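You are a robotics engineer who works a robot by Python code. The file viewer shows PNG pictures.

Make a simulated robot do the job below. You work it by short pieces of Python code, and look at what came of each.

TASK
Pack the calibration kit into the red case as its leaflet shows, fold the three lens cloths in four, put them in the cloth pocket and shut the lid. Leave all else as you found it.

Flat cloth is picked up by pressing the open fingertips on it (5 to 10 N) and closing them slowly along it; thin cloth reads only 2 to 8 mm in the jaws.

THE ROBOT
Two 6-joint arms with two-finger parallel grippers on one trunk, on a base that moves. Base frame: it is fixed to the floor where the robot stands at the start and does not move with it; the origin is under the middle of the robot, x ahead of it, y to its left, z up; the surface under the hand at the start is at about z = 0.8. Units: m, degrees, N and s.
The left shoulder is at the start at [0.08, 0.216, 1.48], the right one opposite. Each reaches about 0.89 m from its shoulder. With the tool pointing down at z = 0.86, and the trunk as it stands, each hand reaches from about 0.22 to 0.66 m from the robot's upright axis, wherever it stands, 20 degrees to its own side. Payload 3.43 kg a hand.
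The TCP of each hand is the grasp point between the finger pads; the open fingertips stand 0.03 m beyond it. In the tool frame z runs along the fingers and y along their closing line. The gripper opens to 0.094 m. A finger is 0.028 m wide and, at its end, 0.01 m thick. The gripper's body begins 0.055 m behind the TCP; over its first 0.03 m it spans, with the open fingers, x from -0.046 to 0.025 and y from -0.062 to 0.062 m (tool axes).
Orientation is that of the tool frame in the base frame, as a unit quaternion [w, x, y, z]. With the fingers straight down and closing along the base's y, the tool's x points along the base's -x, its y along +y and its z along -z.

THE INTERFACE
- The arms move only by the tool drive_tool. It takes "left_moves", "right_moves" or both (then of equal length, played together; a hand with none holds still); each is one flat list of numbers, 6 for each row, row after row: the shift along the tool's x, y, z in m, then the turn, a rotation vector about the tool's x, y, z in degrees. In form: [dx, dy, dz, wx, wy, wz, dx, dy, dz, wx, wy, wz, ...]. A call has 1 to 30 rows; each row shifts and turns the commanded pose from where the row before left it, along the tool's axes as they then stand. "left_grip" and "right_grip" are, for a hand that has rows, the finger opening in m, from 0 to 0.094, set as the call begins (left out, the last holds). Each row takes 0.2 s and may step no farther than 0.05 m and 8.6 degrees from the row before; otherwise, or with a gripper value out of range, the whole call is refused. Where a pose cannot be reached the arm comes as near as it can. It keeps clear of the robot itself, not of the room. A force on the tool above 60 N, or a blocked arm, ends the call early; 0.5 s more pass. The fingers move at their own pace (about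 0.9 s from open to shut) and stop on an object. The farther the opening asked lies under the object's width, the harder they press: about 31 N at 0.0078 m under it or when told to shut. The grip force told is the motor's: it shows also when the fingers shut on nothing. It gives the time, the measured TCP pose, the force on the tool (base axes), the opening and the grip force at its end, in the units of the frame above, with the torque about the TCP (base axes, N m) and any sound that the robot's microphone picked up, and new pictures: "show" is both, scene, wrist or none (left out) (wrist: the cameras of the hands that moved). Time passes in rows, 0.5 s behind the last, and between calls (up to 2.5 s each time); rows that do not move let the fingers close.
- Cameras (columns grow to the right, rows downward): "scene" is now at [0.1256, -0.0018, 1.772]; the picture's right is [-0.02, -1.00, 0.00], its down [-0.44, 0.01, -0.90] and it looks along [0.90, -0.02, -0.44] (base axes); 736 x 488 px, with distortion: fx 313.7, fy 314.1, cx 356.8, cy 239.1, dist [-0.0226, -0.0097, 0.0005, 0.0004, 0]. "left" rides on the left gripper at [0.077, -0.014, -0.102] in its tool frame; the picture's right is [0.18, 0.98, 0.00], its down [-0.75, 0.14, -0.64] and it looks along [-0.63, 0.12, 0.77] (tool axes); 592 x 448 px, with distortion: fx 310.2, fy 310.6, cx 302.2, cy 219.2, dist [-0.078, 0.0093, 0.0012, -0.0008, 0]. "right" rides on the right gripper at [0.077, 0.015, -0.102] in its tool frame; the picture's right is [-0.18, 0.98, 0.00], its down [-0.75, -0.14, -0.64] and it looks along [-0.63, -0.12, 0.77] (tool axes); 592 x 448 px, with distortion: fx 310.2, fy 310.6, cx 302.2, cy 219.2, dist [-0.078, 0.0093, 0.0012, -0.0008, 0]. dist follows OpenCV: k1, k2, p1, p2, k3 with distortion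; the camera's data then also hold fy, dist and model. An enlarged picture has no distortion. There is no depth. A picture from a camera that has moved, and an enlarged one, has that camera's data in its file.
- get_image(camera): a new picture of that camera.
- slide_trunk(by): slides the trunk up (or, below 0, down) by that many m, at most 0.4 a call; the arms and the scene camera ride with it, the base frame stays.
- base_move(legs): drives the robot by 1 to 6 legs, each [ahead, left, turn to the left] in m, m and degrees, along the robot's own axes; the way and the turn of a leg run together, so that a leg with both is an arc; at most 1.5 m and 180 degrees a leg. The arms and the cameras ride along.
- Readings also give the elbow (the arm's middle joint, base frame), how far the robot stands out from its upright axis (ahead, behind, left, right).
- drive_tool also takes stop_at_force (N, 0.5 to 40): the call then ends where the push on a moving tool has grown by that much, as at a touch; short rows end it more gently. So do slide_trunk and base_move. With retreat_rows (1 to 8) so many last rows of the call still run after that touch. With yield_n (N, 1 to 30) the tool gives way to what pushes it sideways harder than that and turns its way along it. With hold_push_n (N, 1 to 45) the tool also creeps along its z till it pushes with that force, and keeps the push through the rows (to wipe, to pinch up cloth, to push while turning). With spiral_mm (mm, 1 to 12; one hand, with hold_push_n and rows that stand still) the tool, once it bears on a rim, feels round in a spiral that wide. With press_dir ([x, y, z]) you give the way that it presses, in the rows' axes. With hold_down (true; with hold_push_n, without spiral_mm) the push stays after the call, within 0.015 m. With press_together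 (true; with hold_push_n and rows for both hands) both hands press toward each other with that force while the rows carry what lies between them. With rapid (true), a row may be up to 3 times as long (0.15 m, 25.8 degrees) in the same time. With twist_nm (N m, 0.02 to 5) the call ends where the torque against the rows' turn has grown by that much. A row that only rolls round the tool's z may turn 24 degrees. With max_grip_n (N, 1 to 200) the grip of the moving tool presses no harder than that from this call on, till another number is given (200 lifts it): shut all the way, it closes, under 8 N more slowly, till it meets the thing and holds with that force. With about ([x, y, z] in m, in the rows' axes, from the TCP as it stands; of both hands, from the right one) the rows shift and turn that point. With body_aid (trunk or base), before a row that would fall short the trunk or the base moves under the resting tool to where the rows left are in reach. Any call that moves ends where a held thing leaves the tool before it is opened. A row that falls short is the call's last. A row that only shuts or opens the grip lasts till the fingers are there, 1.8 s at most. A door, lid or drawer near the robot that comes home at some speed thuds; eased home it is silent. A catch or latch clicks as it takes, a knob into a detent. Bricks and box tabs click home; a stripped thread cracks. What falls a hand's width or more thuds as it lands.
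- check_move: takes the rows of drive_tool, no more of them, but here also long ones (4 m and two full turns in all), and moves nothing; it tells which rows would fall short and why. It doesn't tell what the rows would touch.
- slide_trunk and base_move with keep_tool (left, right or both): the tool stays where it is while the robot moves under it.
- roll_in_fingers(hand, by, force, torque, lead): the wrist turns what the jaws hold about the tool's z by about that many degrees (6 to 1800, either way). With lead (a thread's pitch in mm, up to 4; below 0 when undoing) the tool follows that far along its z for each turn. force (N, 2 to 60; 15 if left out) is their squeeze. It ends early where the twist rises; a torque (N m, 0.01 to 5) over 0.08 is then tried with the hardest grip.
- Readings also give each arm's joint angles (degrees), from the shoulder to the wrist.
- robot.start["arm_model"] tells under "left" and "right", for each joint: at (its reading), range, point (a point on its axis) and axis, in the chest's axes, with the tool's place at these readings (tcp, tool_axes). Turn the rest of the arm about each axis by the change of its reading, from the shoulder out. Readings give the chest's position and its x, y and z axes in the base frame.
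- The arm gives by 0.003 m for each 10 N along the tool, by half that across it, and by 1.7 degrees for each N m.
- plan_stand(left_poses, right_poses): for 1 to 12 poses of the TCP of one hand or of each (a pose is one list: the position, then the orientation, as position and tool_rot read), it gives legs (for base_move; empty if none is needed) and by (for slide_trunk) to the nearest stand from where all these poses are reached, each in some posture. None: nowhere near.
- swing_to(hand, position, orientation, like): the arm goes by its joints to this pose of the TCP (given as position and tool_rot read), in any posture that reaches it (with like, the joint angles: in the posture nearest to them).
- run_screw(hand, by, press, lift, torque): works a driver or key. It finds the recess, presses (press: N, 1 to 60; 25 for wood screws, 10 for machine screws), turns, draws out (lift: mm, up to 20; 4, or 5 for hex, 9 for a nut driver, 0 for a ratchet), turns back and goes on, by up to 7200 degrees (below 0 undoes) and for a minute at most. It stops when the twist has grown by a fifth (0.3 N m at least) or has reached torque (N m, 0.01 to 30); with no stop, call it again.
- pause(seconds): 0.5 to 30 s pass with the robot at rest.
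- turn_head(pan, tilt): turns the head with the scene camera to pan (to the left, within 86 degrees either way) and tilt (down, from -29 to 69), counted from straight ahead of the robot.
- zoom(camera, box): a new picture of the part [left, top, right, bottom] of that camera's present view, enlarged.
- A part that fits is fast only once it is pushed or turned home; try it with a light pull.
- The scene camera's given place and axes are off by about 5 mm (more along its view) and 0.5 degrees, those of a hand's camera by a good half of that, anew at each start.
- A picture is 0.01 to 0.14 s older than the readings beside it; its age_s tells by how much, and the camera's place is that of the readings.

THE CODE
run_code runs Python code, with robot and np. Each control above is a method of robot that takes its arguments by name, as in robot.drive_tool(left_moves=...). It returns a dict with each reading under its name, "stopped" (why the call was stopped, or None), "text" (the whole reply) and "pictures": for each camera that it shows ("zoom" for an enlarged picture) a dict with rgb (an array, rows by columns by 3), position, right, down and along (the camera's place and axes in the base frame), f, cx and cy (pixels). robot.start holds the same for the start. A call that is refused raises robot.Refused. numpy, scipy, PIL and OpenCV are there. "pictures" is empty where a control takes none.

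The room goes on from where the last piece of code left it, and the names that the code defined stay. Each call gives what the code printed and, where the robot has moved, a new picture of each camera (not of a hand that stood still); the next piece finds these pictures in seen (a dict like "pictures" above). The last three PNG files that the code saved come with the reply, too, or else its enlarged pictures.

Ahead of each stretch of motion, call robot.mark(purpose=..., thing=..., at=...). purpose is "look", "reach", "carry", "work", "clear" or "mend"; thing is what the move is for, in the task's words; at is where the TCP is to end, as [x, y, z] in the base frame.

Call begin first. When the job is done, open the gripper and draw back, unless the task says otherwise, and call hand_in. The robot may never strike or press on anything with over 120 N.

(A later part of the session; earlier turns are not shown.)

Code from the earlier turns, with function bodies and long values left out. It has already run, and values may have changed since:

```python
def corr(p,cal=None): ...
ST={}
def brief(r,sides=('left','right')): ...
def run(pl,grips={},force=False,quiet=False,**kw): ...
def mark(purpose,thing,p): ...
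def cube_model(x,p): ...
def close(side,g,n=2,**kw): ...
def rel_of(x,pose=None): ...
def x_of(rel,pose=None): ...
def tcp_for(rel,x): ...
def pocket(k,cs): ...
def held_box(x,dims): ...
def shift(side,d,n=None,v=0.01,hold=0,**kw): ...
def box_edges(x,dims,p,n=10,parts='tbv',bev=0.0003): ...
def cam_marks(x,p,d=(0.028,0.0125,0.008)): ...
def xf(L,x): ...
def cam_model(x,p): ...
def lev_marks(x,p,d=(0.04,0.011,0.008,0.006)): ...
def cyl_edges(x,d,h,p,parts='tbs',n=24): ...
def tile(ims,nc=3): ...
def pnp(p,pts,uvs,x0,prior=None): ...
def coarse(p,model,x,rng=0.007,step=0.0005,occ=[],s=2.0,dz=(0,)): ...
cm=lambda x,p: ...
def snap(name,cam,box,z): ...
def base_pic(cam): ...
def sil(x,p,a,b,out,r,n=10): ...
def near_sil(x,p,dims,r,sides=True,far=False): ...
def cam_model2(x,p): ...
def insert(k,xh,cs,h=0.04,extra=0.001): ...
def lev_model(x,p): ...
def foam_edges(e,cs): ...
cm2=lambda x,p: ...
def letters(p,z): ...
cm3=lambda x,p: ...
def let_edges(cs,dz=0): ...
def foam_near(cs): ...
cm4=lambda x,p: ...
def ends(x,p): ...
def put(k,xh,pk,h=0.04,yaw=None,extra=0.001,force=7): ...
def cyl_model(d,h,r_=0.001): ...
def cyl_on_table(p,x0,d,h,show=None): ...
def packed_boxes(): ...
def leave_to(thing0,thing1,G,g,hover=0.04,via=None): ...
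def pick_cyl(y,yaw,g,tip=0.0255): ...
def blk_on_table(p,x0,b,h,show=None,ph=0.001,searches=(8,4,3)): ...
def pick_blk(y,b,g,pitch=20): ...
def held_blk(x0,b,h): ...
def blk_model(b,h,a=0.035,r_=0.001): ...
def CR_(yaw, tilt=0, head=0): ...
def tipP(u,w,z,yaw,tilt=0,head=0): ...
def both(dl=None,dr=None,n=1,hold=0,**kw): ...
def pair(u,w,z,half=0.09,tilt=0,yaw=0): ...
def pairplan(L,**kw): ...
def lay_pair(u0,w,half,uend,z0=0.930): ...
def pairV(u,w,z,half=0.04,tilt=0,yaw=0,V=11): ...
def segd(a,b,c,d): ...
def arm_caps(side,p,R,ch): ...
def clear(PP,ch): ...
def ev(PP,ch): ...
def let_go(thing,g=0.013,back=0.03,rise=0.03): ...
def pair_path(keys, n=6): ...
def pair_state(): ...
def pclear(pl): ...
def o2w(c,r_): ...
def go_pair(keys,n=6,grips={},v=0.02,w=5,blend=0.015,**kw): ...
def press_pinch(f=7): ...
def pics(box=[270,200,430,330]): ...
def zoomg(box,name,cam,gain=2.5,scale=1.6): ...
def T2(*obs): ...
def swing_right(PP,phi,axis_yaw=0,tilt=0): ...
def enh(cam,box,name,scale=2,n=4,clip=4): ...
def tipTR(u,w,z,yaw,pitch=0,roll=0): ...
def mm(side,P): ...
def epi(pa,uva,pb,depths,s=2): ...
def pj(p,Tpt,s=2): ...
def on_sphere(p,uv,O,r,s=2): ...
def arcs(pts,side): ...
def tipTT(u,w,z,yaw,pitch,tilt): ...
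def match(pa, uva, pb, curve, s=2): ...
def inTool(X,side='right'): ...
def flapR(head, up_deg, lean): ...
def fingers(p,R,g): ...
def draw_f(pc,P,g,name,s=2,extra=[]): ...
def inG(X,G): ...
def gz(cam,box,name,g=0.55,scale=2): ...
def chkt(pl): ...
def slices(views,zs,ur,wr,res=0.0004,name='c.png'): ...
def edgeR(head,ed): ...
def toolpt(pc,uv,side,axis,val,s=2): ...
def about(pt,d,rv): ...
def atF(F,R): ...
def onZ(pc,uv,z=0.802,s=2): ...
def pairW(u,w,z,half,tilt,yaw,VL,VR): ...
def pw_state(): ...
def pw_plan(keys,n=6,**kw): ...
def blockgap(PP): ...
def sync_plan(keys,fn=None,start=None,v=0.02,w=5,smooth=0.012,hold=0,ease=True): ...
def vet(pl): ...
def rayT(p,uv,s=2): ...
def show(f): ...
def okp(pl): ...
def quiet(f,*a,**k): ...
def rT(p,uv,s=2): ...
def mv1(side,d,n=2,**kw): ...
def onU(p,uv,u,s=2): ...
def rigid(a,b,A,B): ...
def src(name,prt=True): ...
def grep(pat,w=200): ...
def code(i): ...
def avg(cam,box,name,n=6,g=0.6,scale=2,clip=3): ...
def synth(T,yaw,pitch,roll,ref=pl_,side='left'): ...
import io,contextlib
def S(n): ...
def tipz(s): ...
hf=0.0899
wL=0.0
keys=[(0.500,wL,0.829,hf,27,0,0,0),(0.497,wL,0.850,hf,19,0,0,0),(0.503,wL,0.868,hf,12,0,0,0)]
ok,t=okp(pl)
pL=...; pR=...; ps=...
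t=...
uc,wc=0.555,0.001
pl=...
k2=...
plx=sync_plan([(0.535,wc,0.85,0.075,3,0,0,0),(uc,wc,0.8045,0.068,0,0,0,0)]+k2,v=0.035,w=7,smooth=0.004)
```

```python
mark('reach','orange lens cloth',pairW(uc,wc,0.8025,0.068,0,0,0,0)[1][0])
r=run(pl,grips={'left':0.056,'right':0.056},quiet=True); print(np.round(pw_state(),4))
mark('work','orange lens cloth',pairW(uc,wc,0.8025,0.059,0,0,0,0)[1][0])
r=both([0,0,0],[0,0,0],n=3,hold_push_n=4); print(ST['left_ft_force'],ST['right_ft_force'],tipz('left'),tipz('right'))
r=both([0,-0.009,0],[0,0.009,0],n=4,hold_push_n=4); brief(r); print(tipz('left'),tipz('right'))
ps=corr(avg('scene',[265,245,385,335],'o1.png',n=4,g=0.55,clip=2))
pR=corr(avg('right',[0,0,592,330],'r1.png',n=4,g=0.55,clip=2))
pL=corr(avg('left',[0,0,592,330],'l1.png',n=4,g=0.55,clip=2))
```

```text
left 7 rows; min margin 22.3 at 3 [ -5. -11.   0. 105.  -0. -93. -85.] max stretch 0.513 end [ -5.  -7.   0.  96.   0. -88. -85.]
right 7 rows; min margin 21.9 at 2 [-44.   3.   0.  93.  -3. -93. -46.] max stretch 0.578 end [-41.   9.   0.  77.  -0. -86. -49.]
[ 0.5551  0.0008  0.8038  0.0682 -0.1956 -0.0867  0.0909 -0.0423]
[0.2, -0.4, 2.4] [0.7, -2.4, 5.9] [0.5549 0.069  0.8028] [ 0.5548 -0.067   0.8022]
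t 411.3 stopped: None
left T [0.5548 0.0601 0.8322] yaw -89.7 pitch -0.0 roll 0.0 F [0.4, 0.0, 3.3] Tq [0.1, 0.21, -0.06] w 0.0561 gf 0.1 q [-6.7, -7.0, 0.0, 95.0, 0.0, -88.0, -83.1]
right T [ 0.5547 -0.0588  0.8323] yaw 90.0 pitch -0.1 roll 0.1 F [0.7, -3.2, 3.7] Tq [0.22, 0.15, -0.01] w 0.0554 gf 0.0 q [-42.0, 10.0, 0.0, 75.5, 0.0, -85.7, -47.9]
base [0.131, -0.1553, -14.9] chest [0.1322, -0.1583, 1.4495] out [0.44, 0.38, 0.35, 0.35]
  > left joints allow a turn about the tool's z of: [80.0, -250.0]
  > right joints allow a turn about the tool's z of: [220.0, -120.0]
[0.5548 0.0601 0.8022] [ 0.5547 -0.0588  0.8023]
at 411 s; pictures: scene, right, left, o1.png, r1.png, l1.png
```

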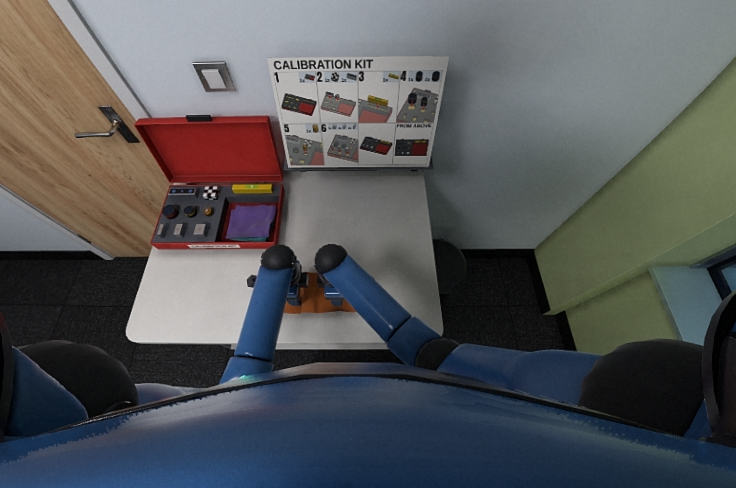

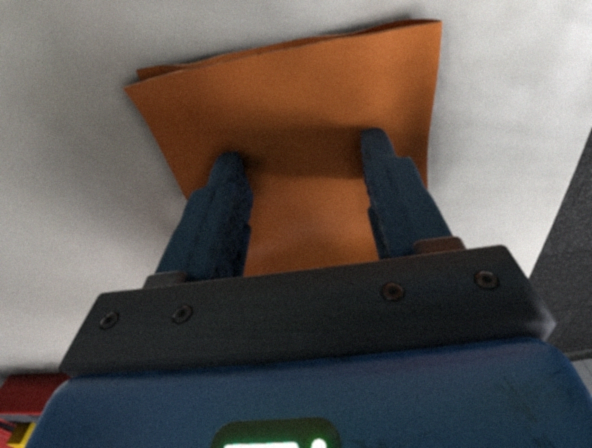

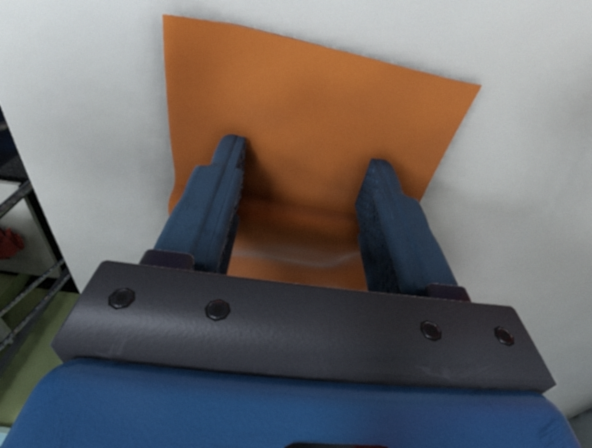

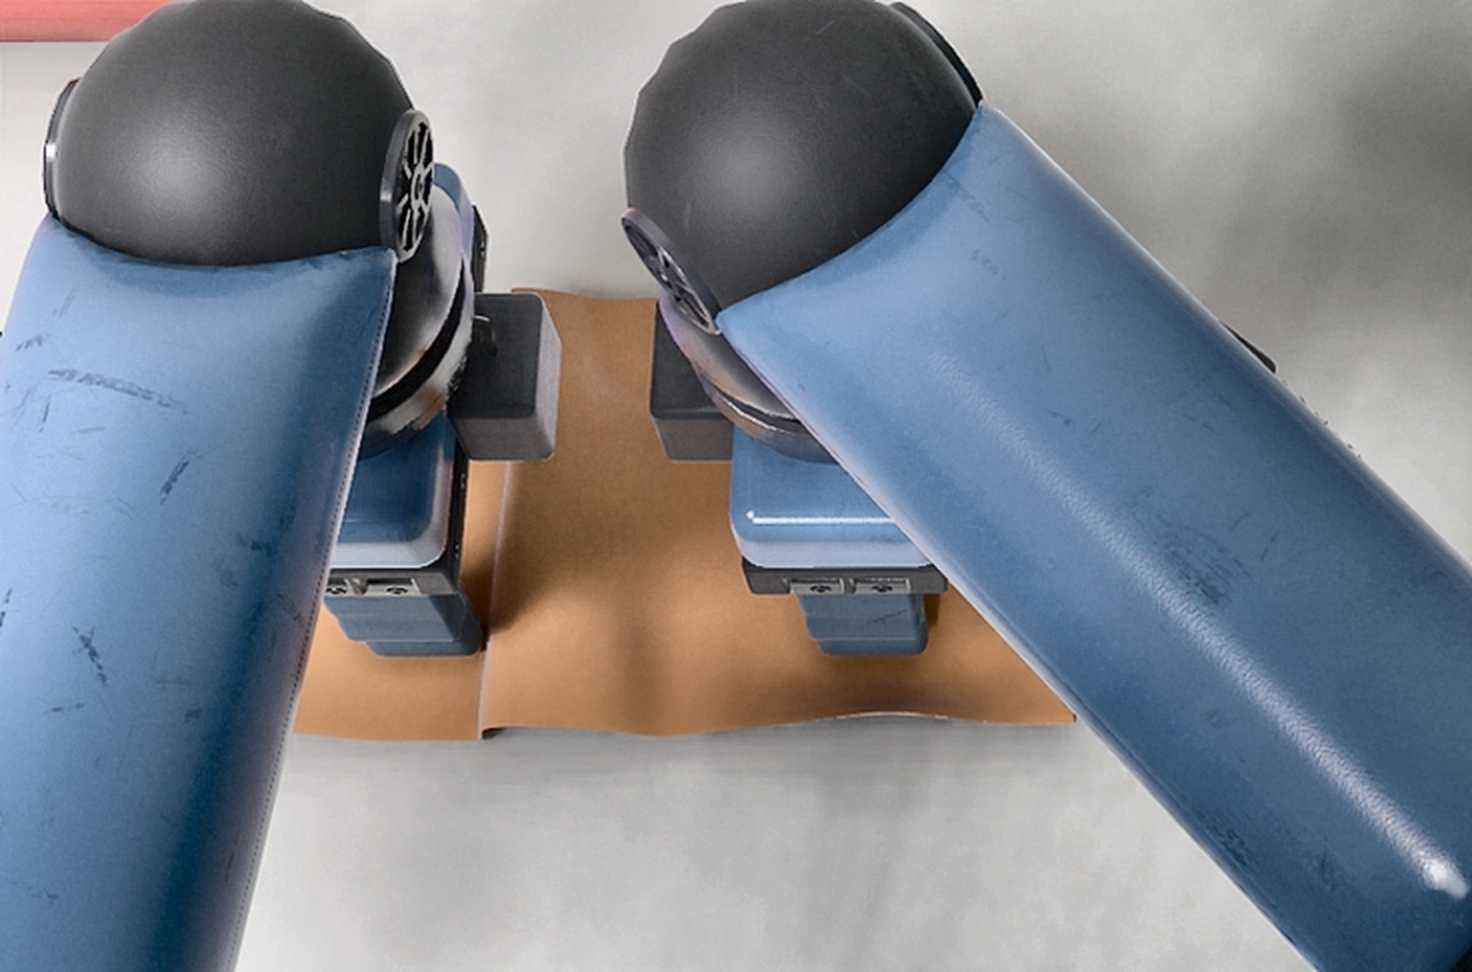

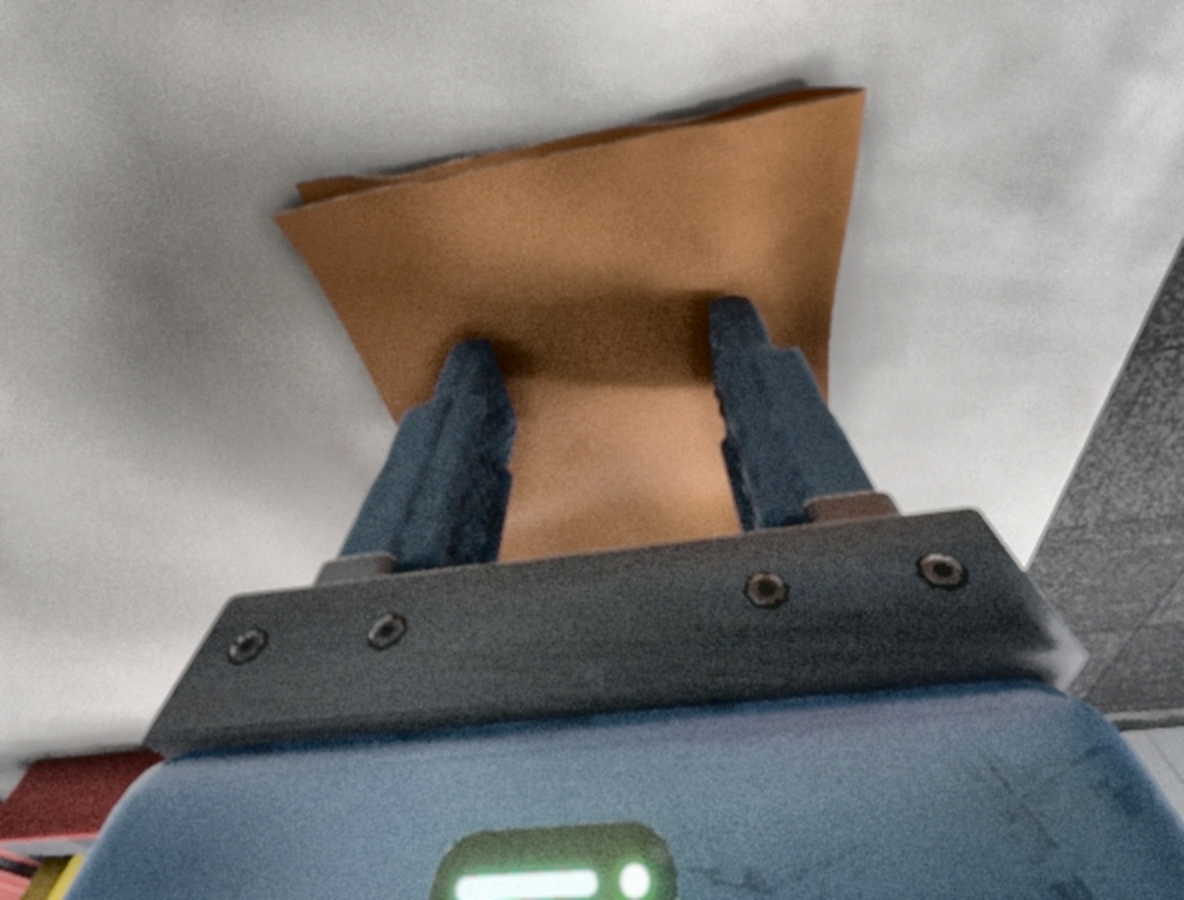

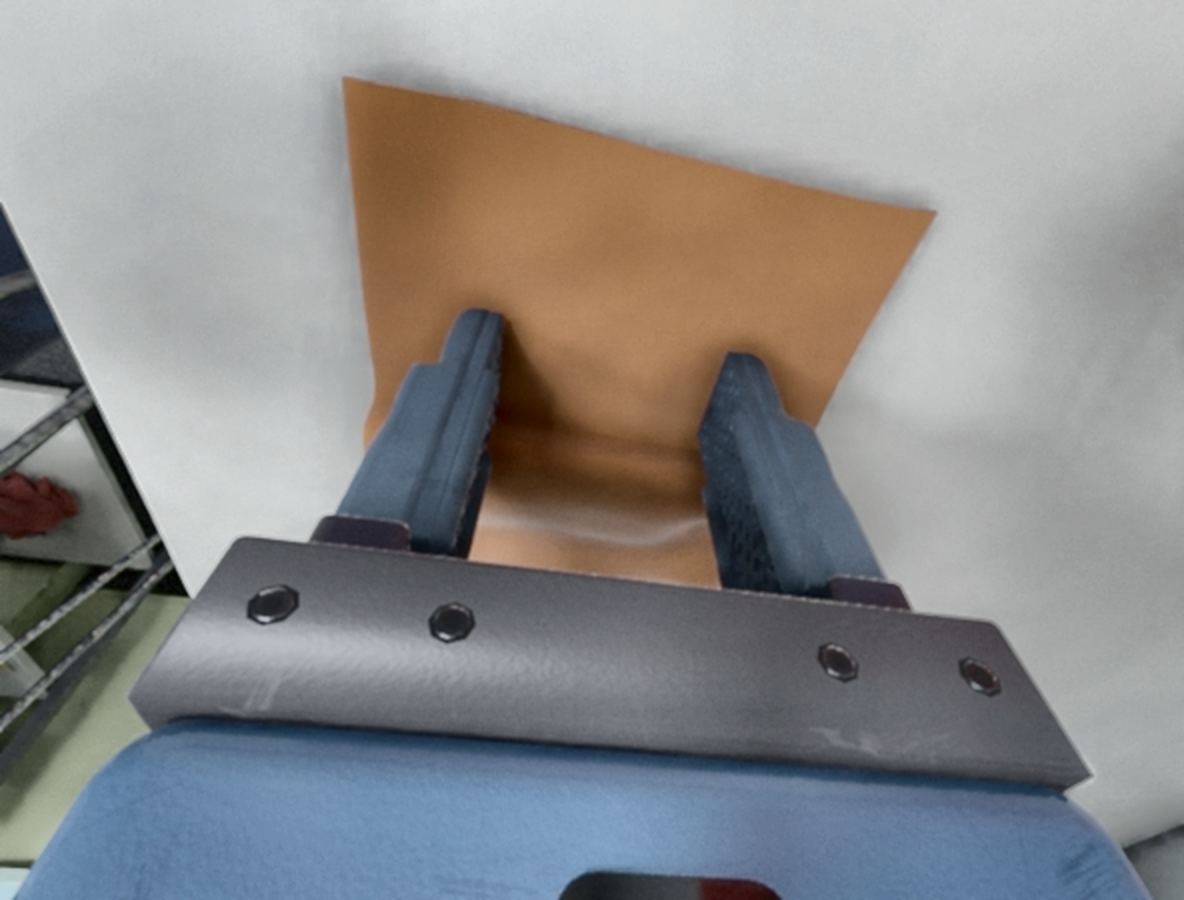

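```python
print(T2((ps,(505,450),2),(pL,(640,540),2)),onZ(ps,(487,733),0.815))
mark('mend','orange lens cloth',pairW(uc,wc,0.8025,0.0685,0,0,0,0)[1][0])
r=both([0,0.0095,0],[0,-0.009,0],n=3,hold_push_n=4); print(tipz('left'),tipz('right'))
ps=corr(avg('scene',[265,245,385,335],'o1.png',n=4,g=0.55,clip=2))
pR=corr(avg('right',[0,0,592,330],'r1.png',n=4,g=0.55,clip=2))
pL=corr(avg('left',[0,0,592,330],'l1.png',n=4,g=0.55,clip=2))
```

```text
(array([0.5639, 0.0371, 0.8376]), array([3., 3.])) [0.4915 0.0398 0.815 ]
[0.5549 0.0695 0.8021] [ 0.5555 -0.0663  0.8022]
at 412 s; pictures: scene, right, left, o1.png, r1.png, l1.png
```

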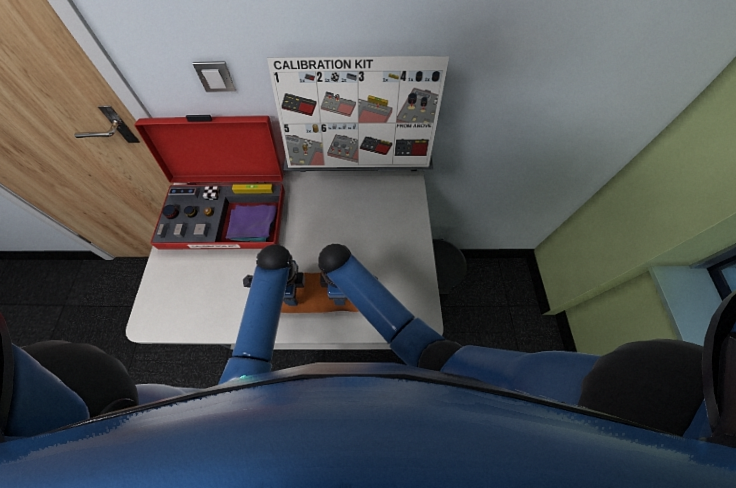

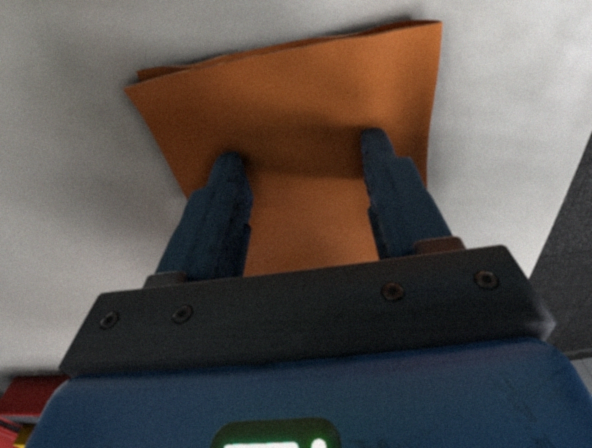

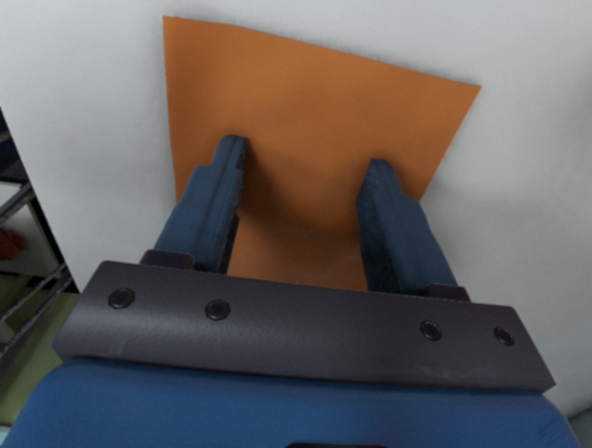

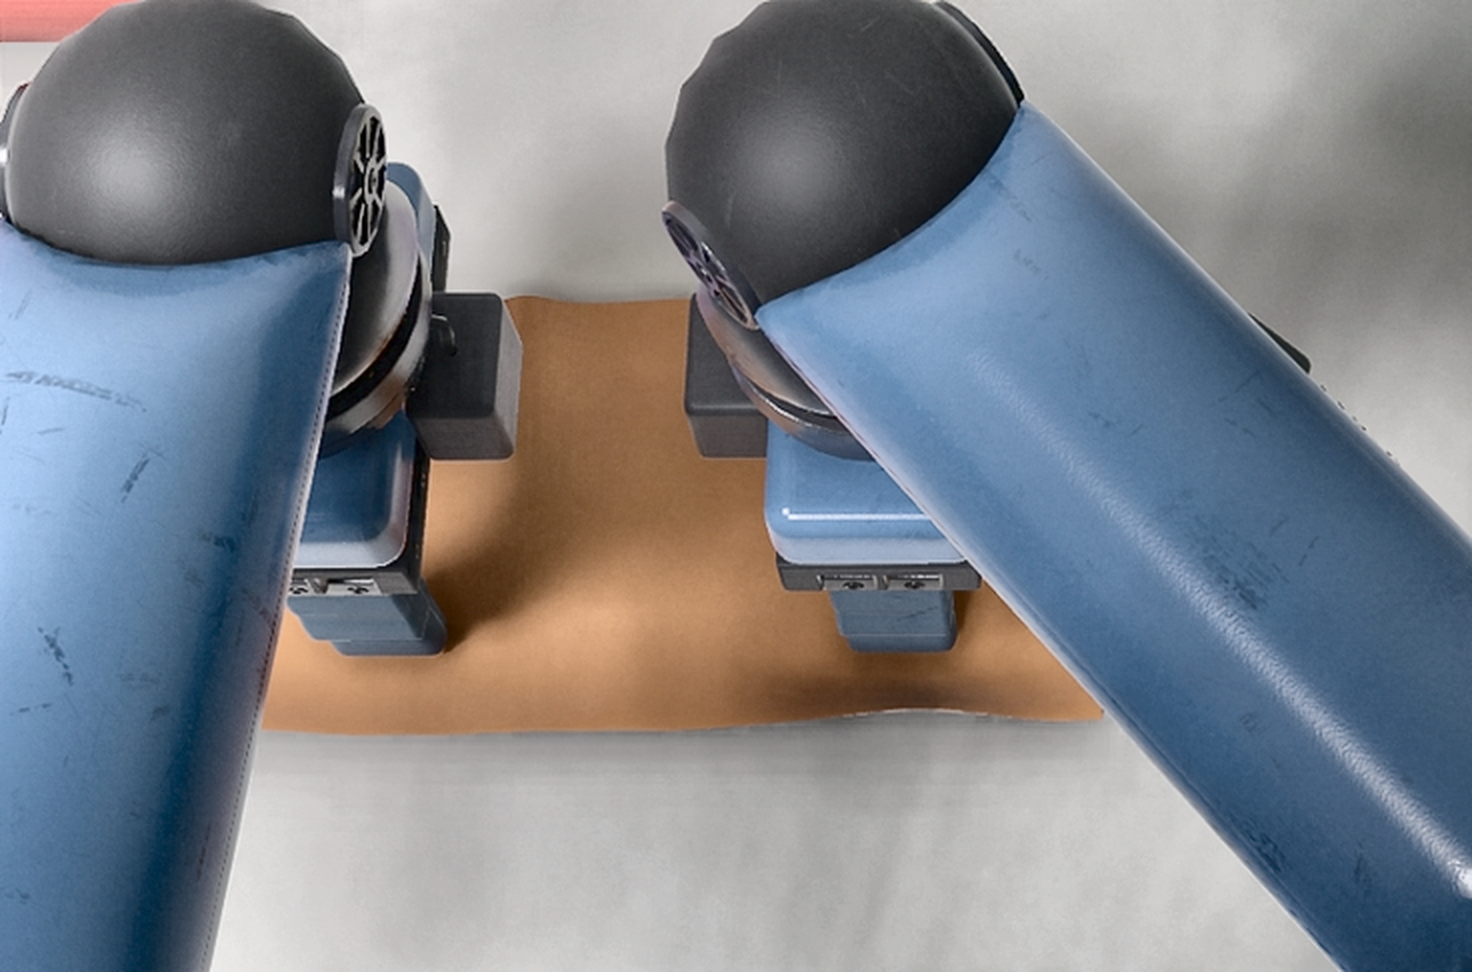

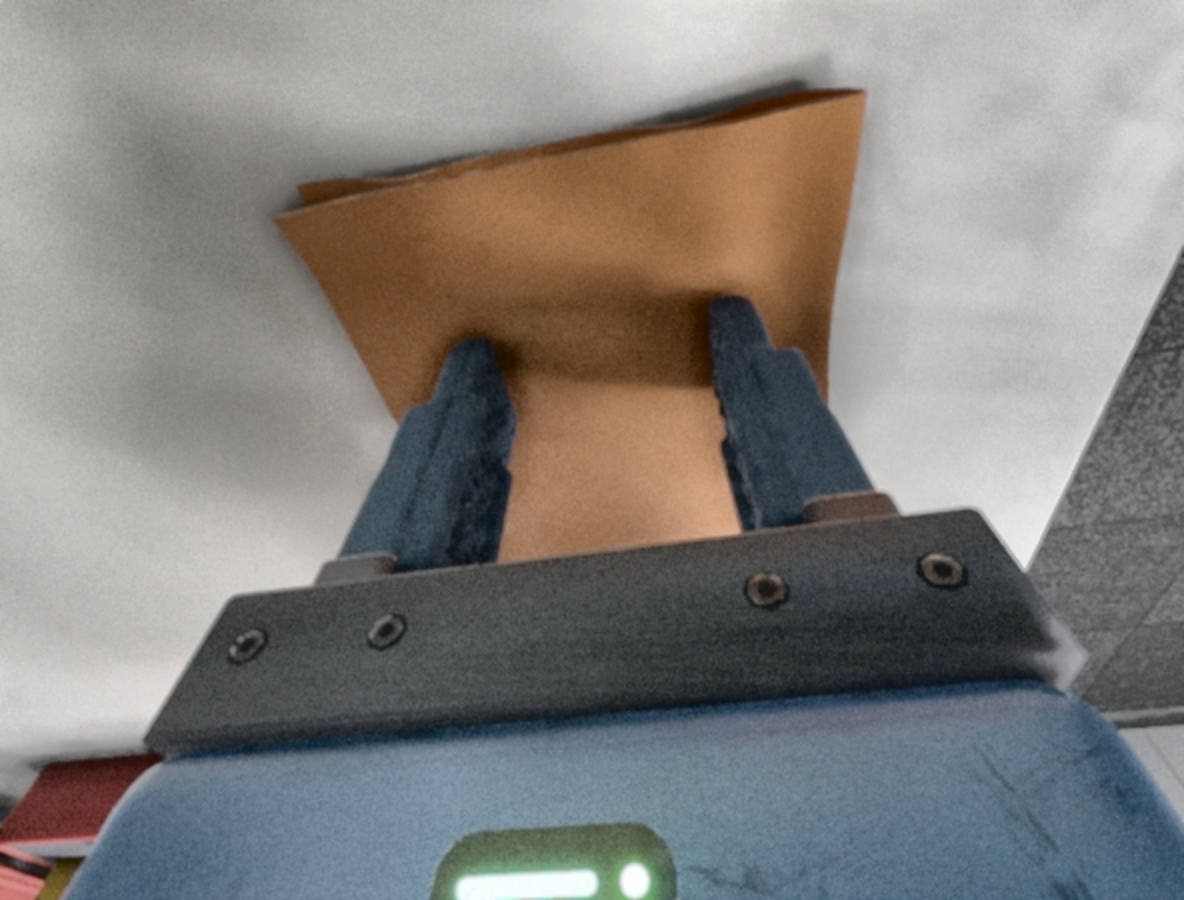

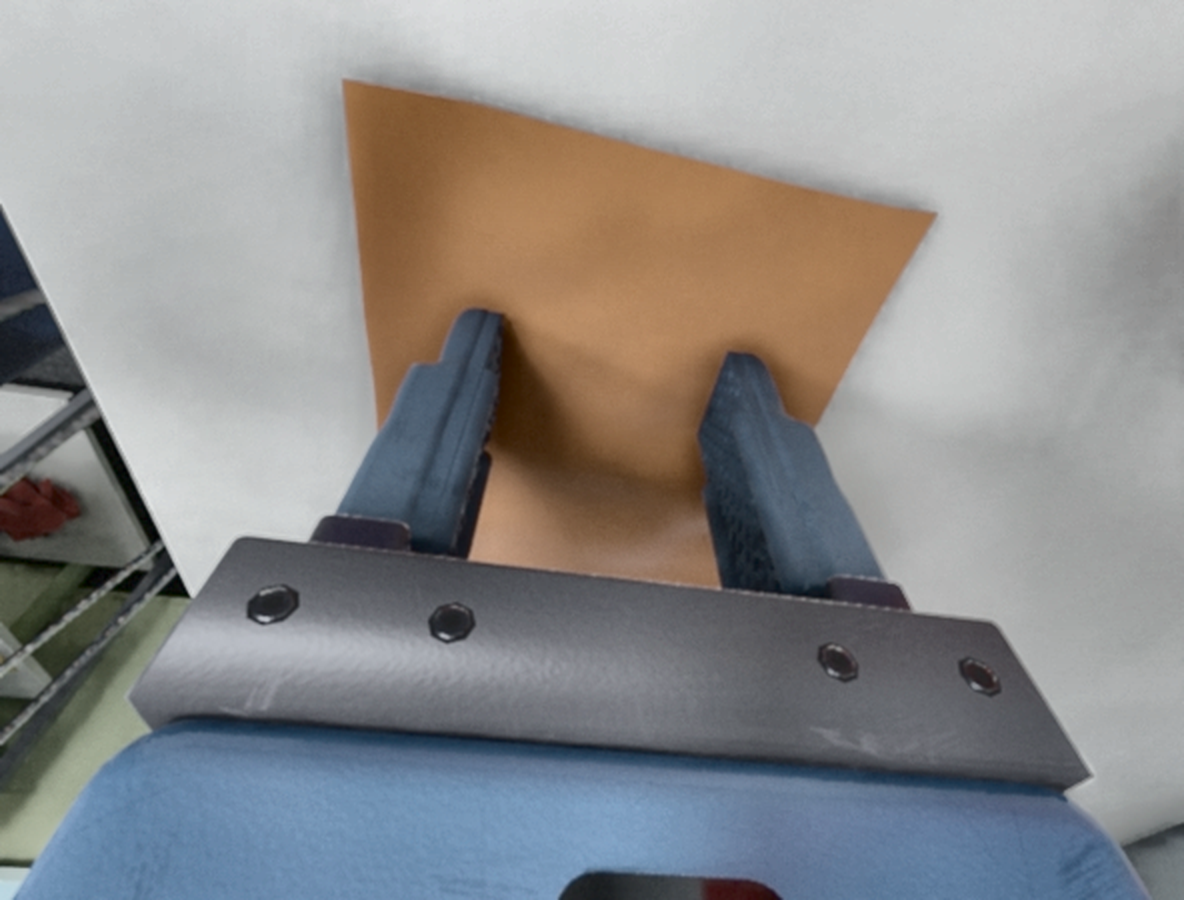

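```python
keys=[(uc,wc,0.828,0.068,0,0,0,0),(uc,wc,0.846,0.067,0,18,3,0.5),(uc,wc,0.85,0.058,0,66,11,1.5),(uc,wc,0.838,0.043,0,87,13.5,2),(uc,wc,0.824,0.0405,0,90,13.5,2)]
pl=sync_plan(keys,v=0.028,w=7,smooth=0.008); vet(pl)
ok,t=okp(pl)
if ok:
    mark('reach','orange lens cloth',pairW(uc,wc,0.803,0.0405,0,90,13.5,2)[1][0])
    r=run(pl); print(np.round(pw_state(),4))
    pR=corr(avg('right',[0,0,592,330],'r1.png',n=6,g=0.55,clip=2))
    pL=corr(avg('left',[0,0,592,330],'l1.png',n=4,g=0.55,clip=2))
```

```text
arm clearance 0.016 wr-fo row 15
left 16 rows; min margin 20.8 at 3 [ -4. -11.   0. 106.   3. -94. -70.] max stretch 0.505 end [-24. -19.   0. 108.  -6. -77.  25.]
right 16 rows; min margin 22.4 at 4 [-39.  12.   0.  81.   1. -93. -73.] max stretch 0.626 end [ -43.   23.    0.   60.    1.  -85. -137.]
every row is in reach
block gap 18
left 16 rows; min margin 20.8 at 3 [ -4. -11.   0. 106.   3. -94. -70.] max stretch 0.505 end [-24. -19.   0. 108.  -6. -77.  25.]
right 16 rows; min margin 22.4 at 4 [-39.  12.   0.  81.   1. -93. -73.] max stretch 0.626 end [ -43.   23.    0.   60.    1.  -85. -137.]
t 416.1 stopped: None
left T [0.5075 0.0013 0.8522] yaw -0.2 pitch 13.4 roll -0.1 F [0.8, -1.5, 1.0] Tq [0.24, 0.31, 0.01] w 0.0561 gf 0.1 q [-24.2, -19.4, 0.0, 108.2, -5.6, -76.4, 24.8]
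right T [ 0.5955 -0.0005  0.8517] yaw 179.9 pitch 1.9 roll 0.1 F [0.4, 0.4, -0.1] Tq [-0.04, 0.13, -0.04] w 0.0554 gf 0.1 q [-43.4, 23.0, 0.0, 60.3, 1.3, -84.8, -136.6]
base [0.131, -0.1553, -14.9] chest [0.1327, -0.1582, 1.4494] out [0.54, 0.38, 0.35, 0.35]
  > left joints allow a turn about the tool's z of: [170.0, -140.0]
  > right joints allow a turn about the tool's z of: [300.0, -30.0]
[ 0.5545  0.0003  0.8224  0.04   -0.0045 88.7198 13.4426  1.9441]
at 416 s; pictures: scene, right, left, r1.png, l1.png
```

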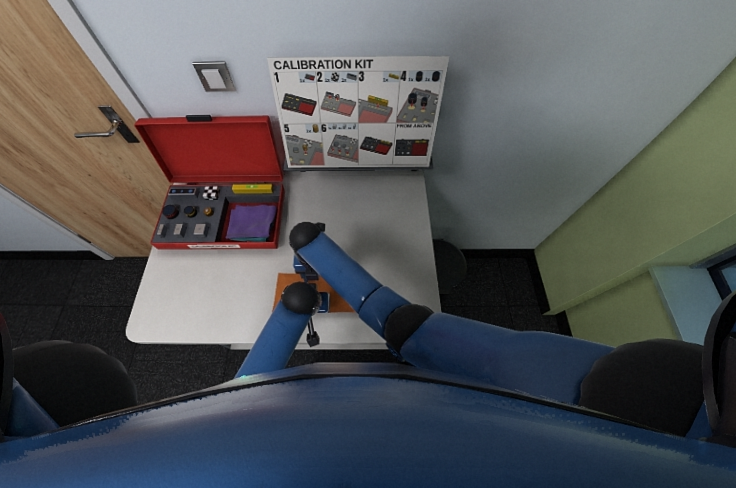

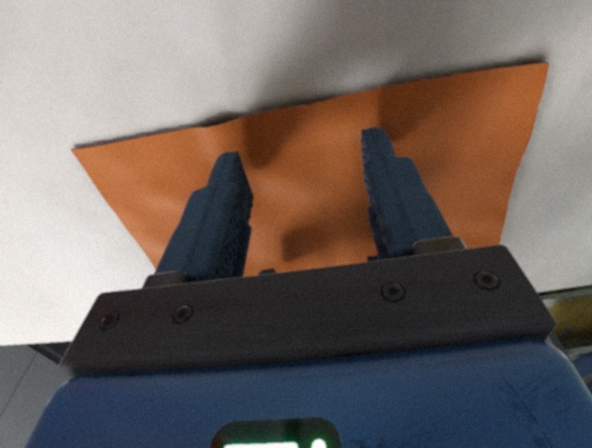

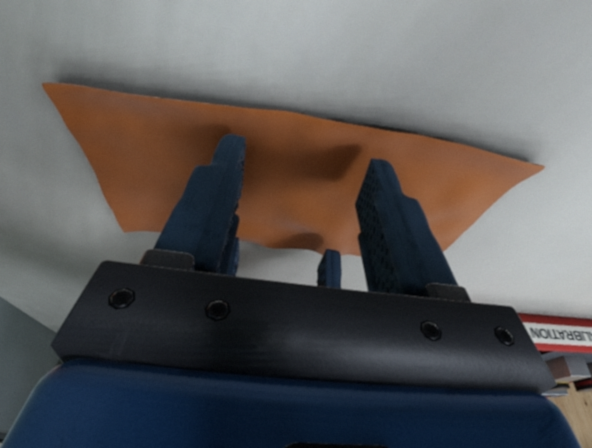

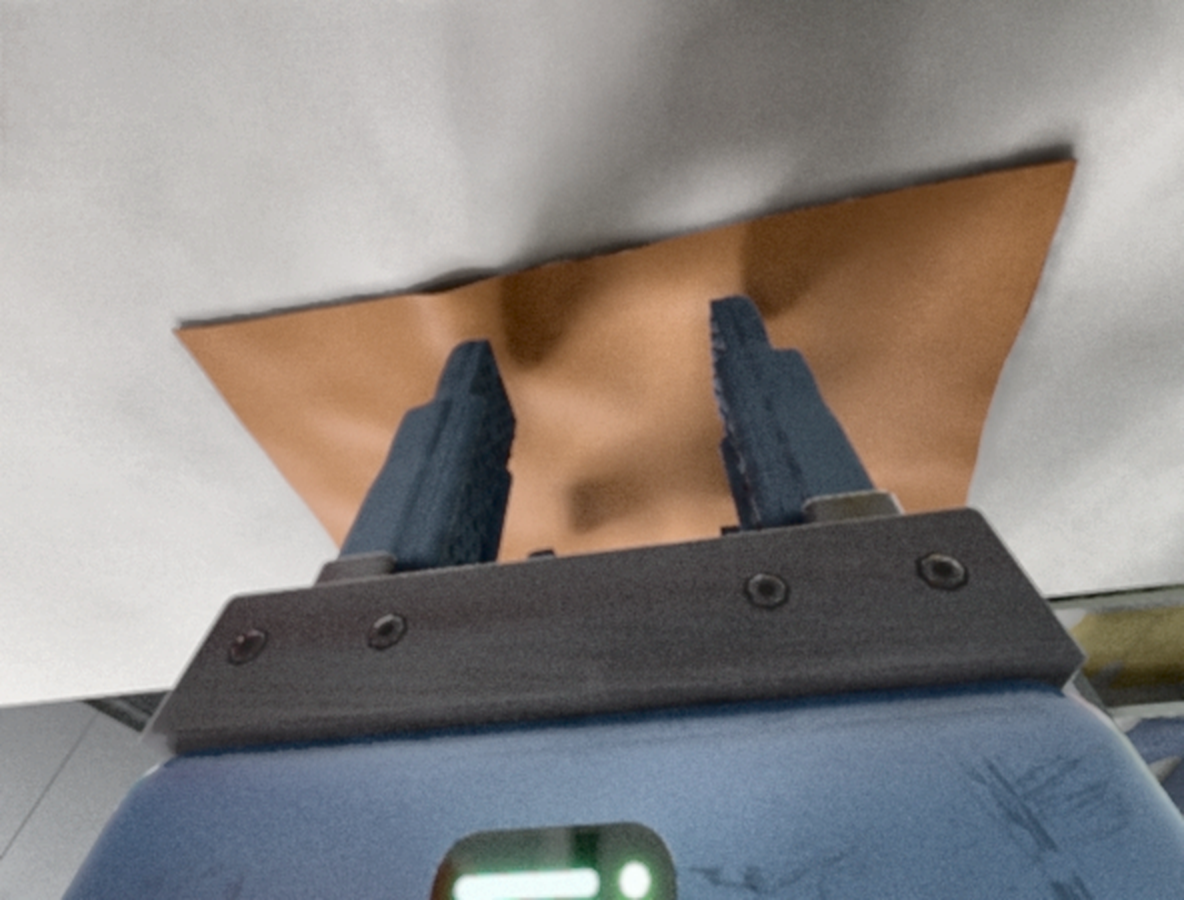

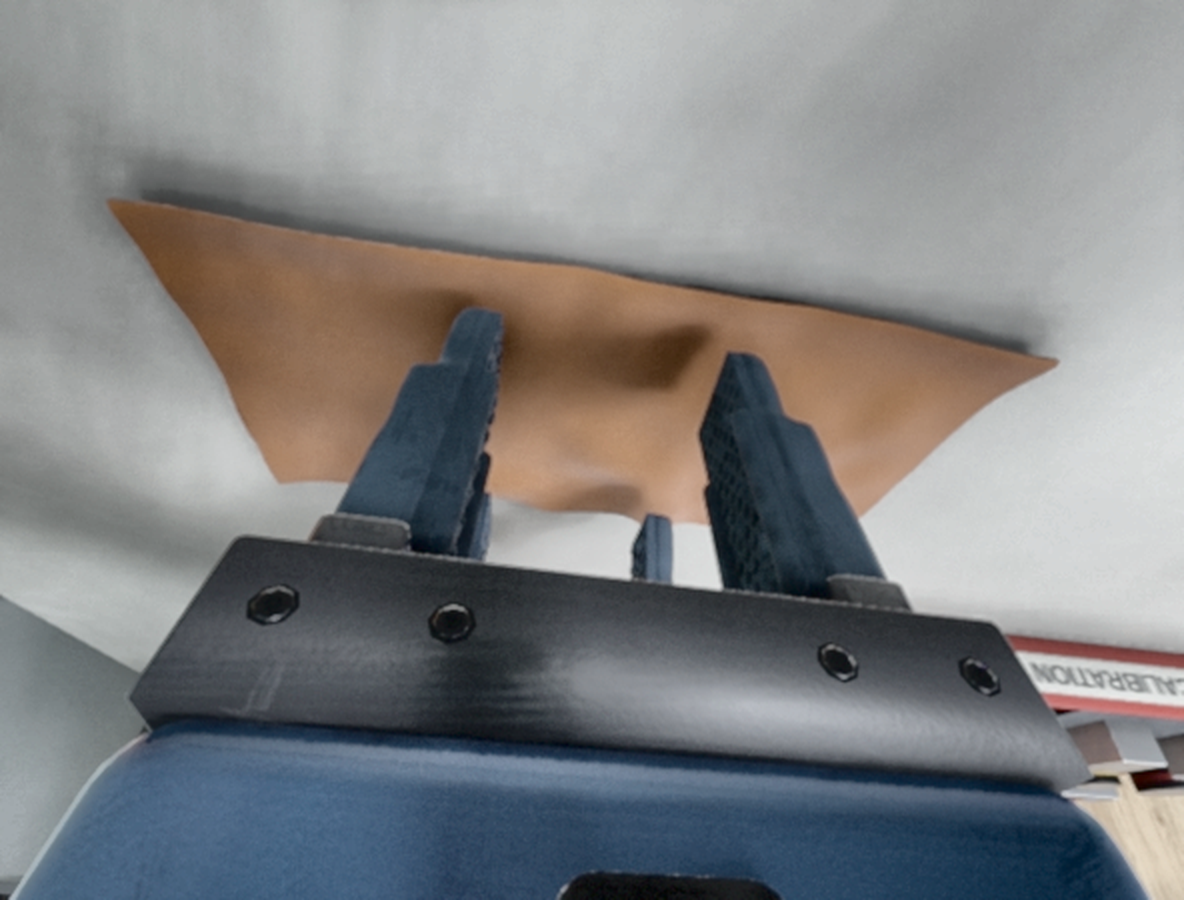

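```python
TL=onZ(pR,(173,330),0.8035);TRr=onZ(pR,(1077,160),0.807);print('TL',TL,'TR',TRr,onZ(pR,(1077,160),0.803),(TL+TRr)/2,'mid edge',onZ(pR,(650,243),0.804))
cR=onZ(pL,(107,201),0.807);cL=onZ(pL,(1059,361),0.807);print('cR',cR,'cL',cL,(cR+cL)/2,'mid',onZ(pL,(590,268),0.805))
print(tipz('left'),tipz('right'))
pz=corr(avg('right',[160,75,420,165],'r1.png',n=12,g=0.45,clip=4))
```

```text
TL [0.6195 0.1257 0.8035] TR [ 0.6211 -0.1188  0.807 ] [ 0.6196 -0.1217  0.803 ] [0.6203 0.0035 0.8053] mid edge [ 0.6192 -0.0169  0.804 ]
cR [ 0.4974 -0.1253  0.807 ] cL [0.4956 0.1299 0.807 ] [0.4965 0.0023 0.807 ] mid [ 0.4937 -0.0084  0.805 ]
[0.5145 0.0012 0.823 ] [ 0.5945 -0.0005  0.8217]
at 416 s; pictures: r1.png
```

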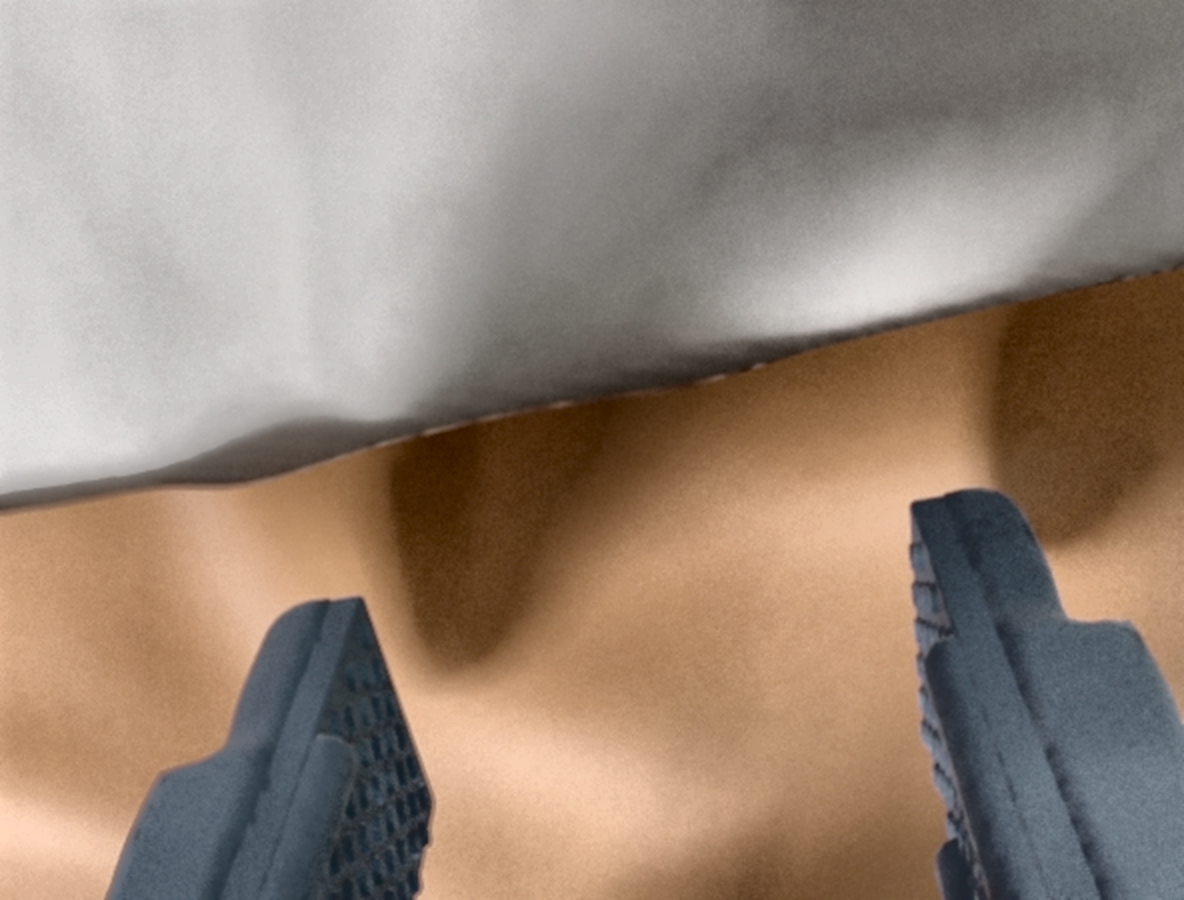

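```python
mark('work','orange lens cloth',pairW(uc,0.002,0.804,0.0405,0,90,13.5,2)[1][0])
r=both([0,0.0008,-0.0165],[0.0005,0.002,-0.018],n=4)
r=both([0,0,0],[0,0,0],n=3,hold_push_n=6); print(ST['left_ft_force'],ST['right_ft_force'],tipz('left'),tipz('right'))
for g in (0.048,0.038):
    r=both([0,0,0],[0,0,0],n=1,hold_push_n=6,left_grip=g,right_grip=g); print(ST['left_gripper_width'],ST['right_gripper_width'],ST['left_ft_force'],ST['right_ft_force'])
pR=corr(avg('right',[0,0,592,330],'r1.png',n=6,g=0.55,clip=2))
pL=corr(avg('left',[0,0,592,330],'l1.png',n=4,g=0.55,clip=2))
pz=corr(avg('right',[205,85,385,205],'r2.png',n=12,g=0.45,clip=4))
```

```text
[0.0, 1.6, 9.1] [-0.3, -0.9, 4.9] [0.5153 0.002  0.8047] [0.5957 0.0021 0.8032]
0.0482 0.0473 [0.4, 0.0, 5.9] [0.8, 0.2, 4.1]
0.0376 0.0378 [0.5, -0.2, 5.0] [0.5, -0.5, 5.8]
at 424 s; pictures: scene, right, left, r1.png, l1.png, r2.png
```

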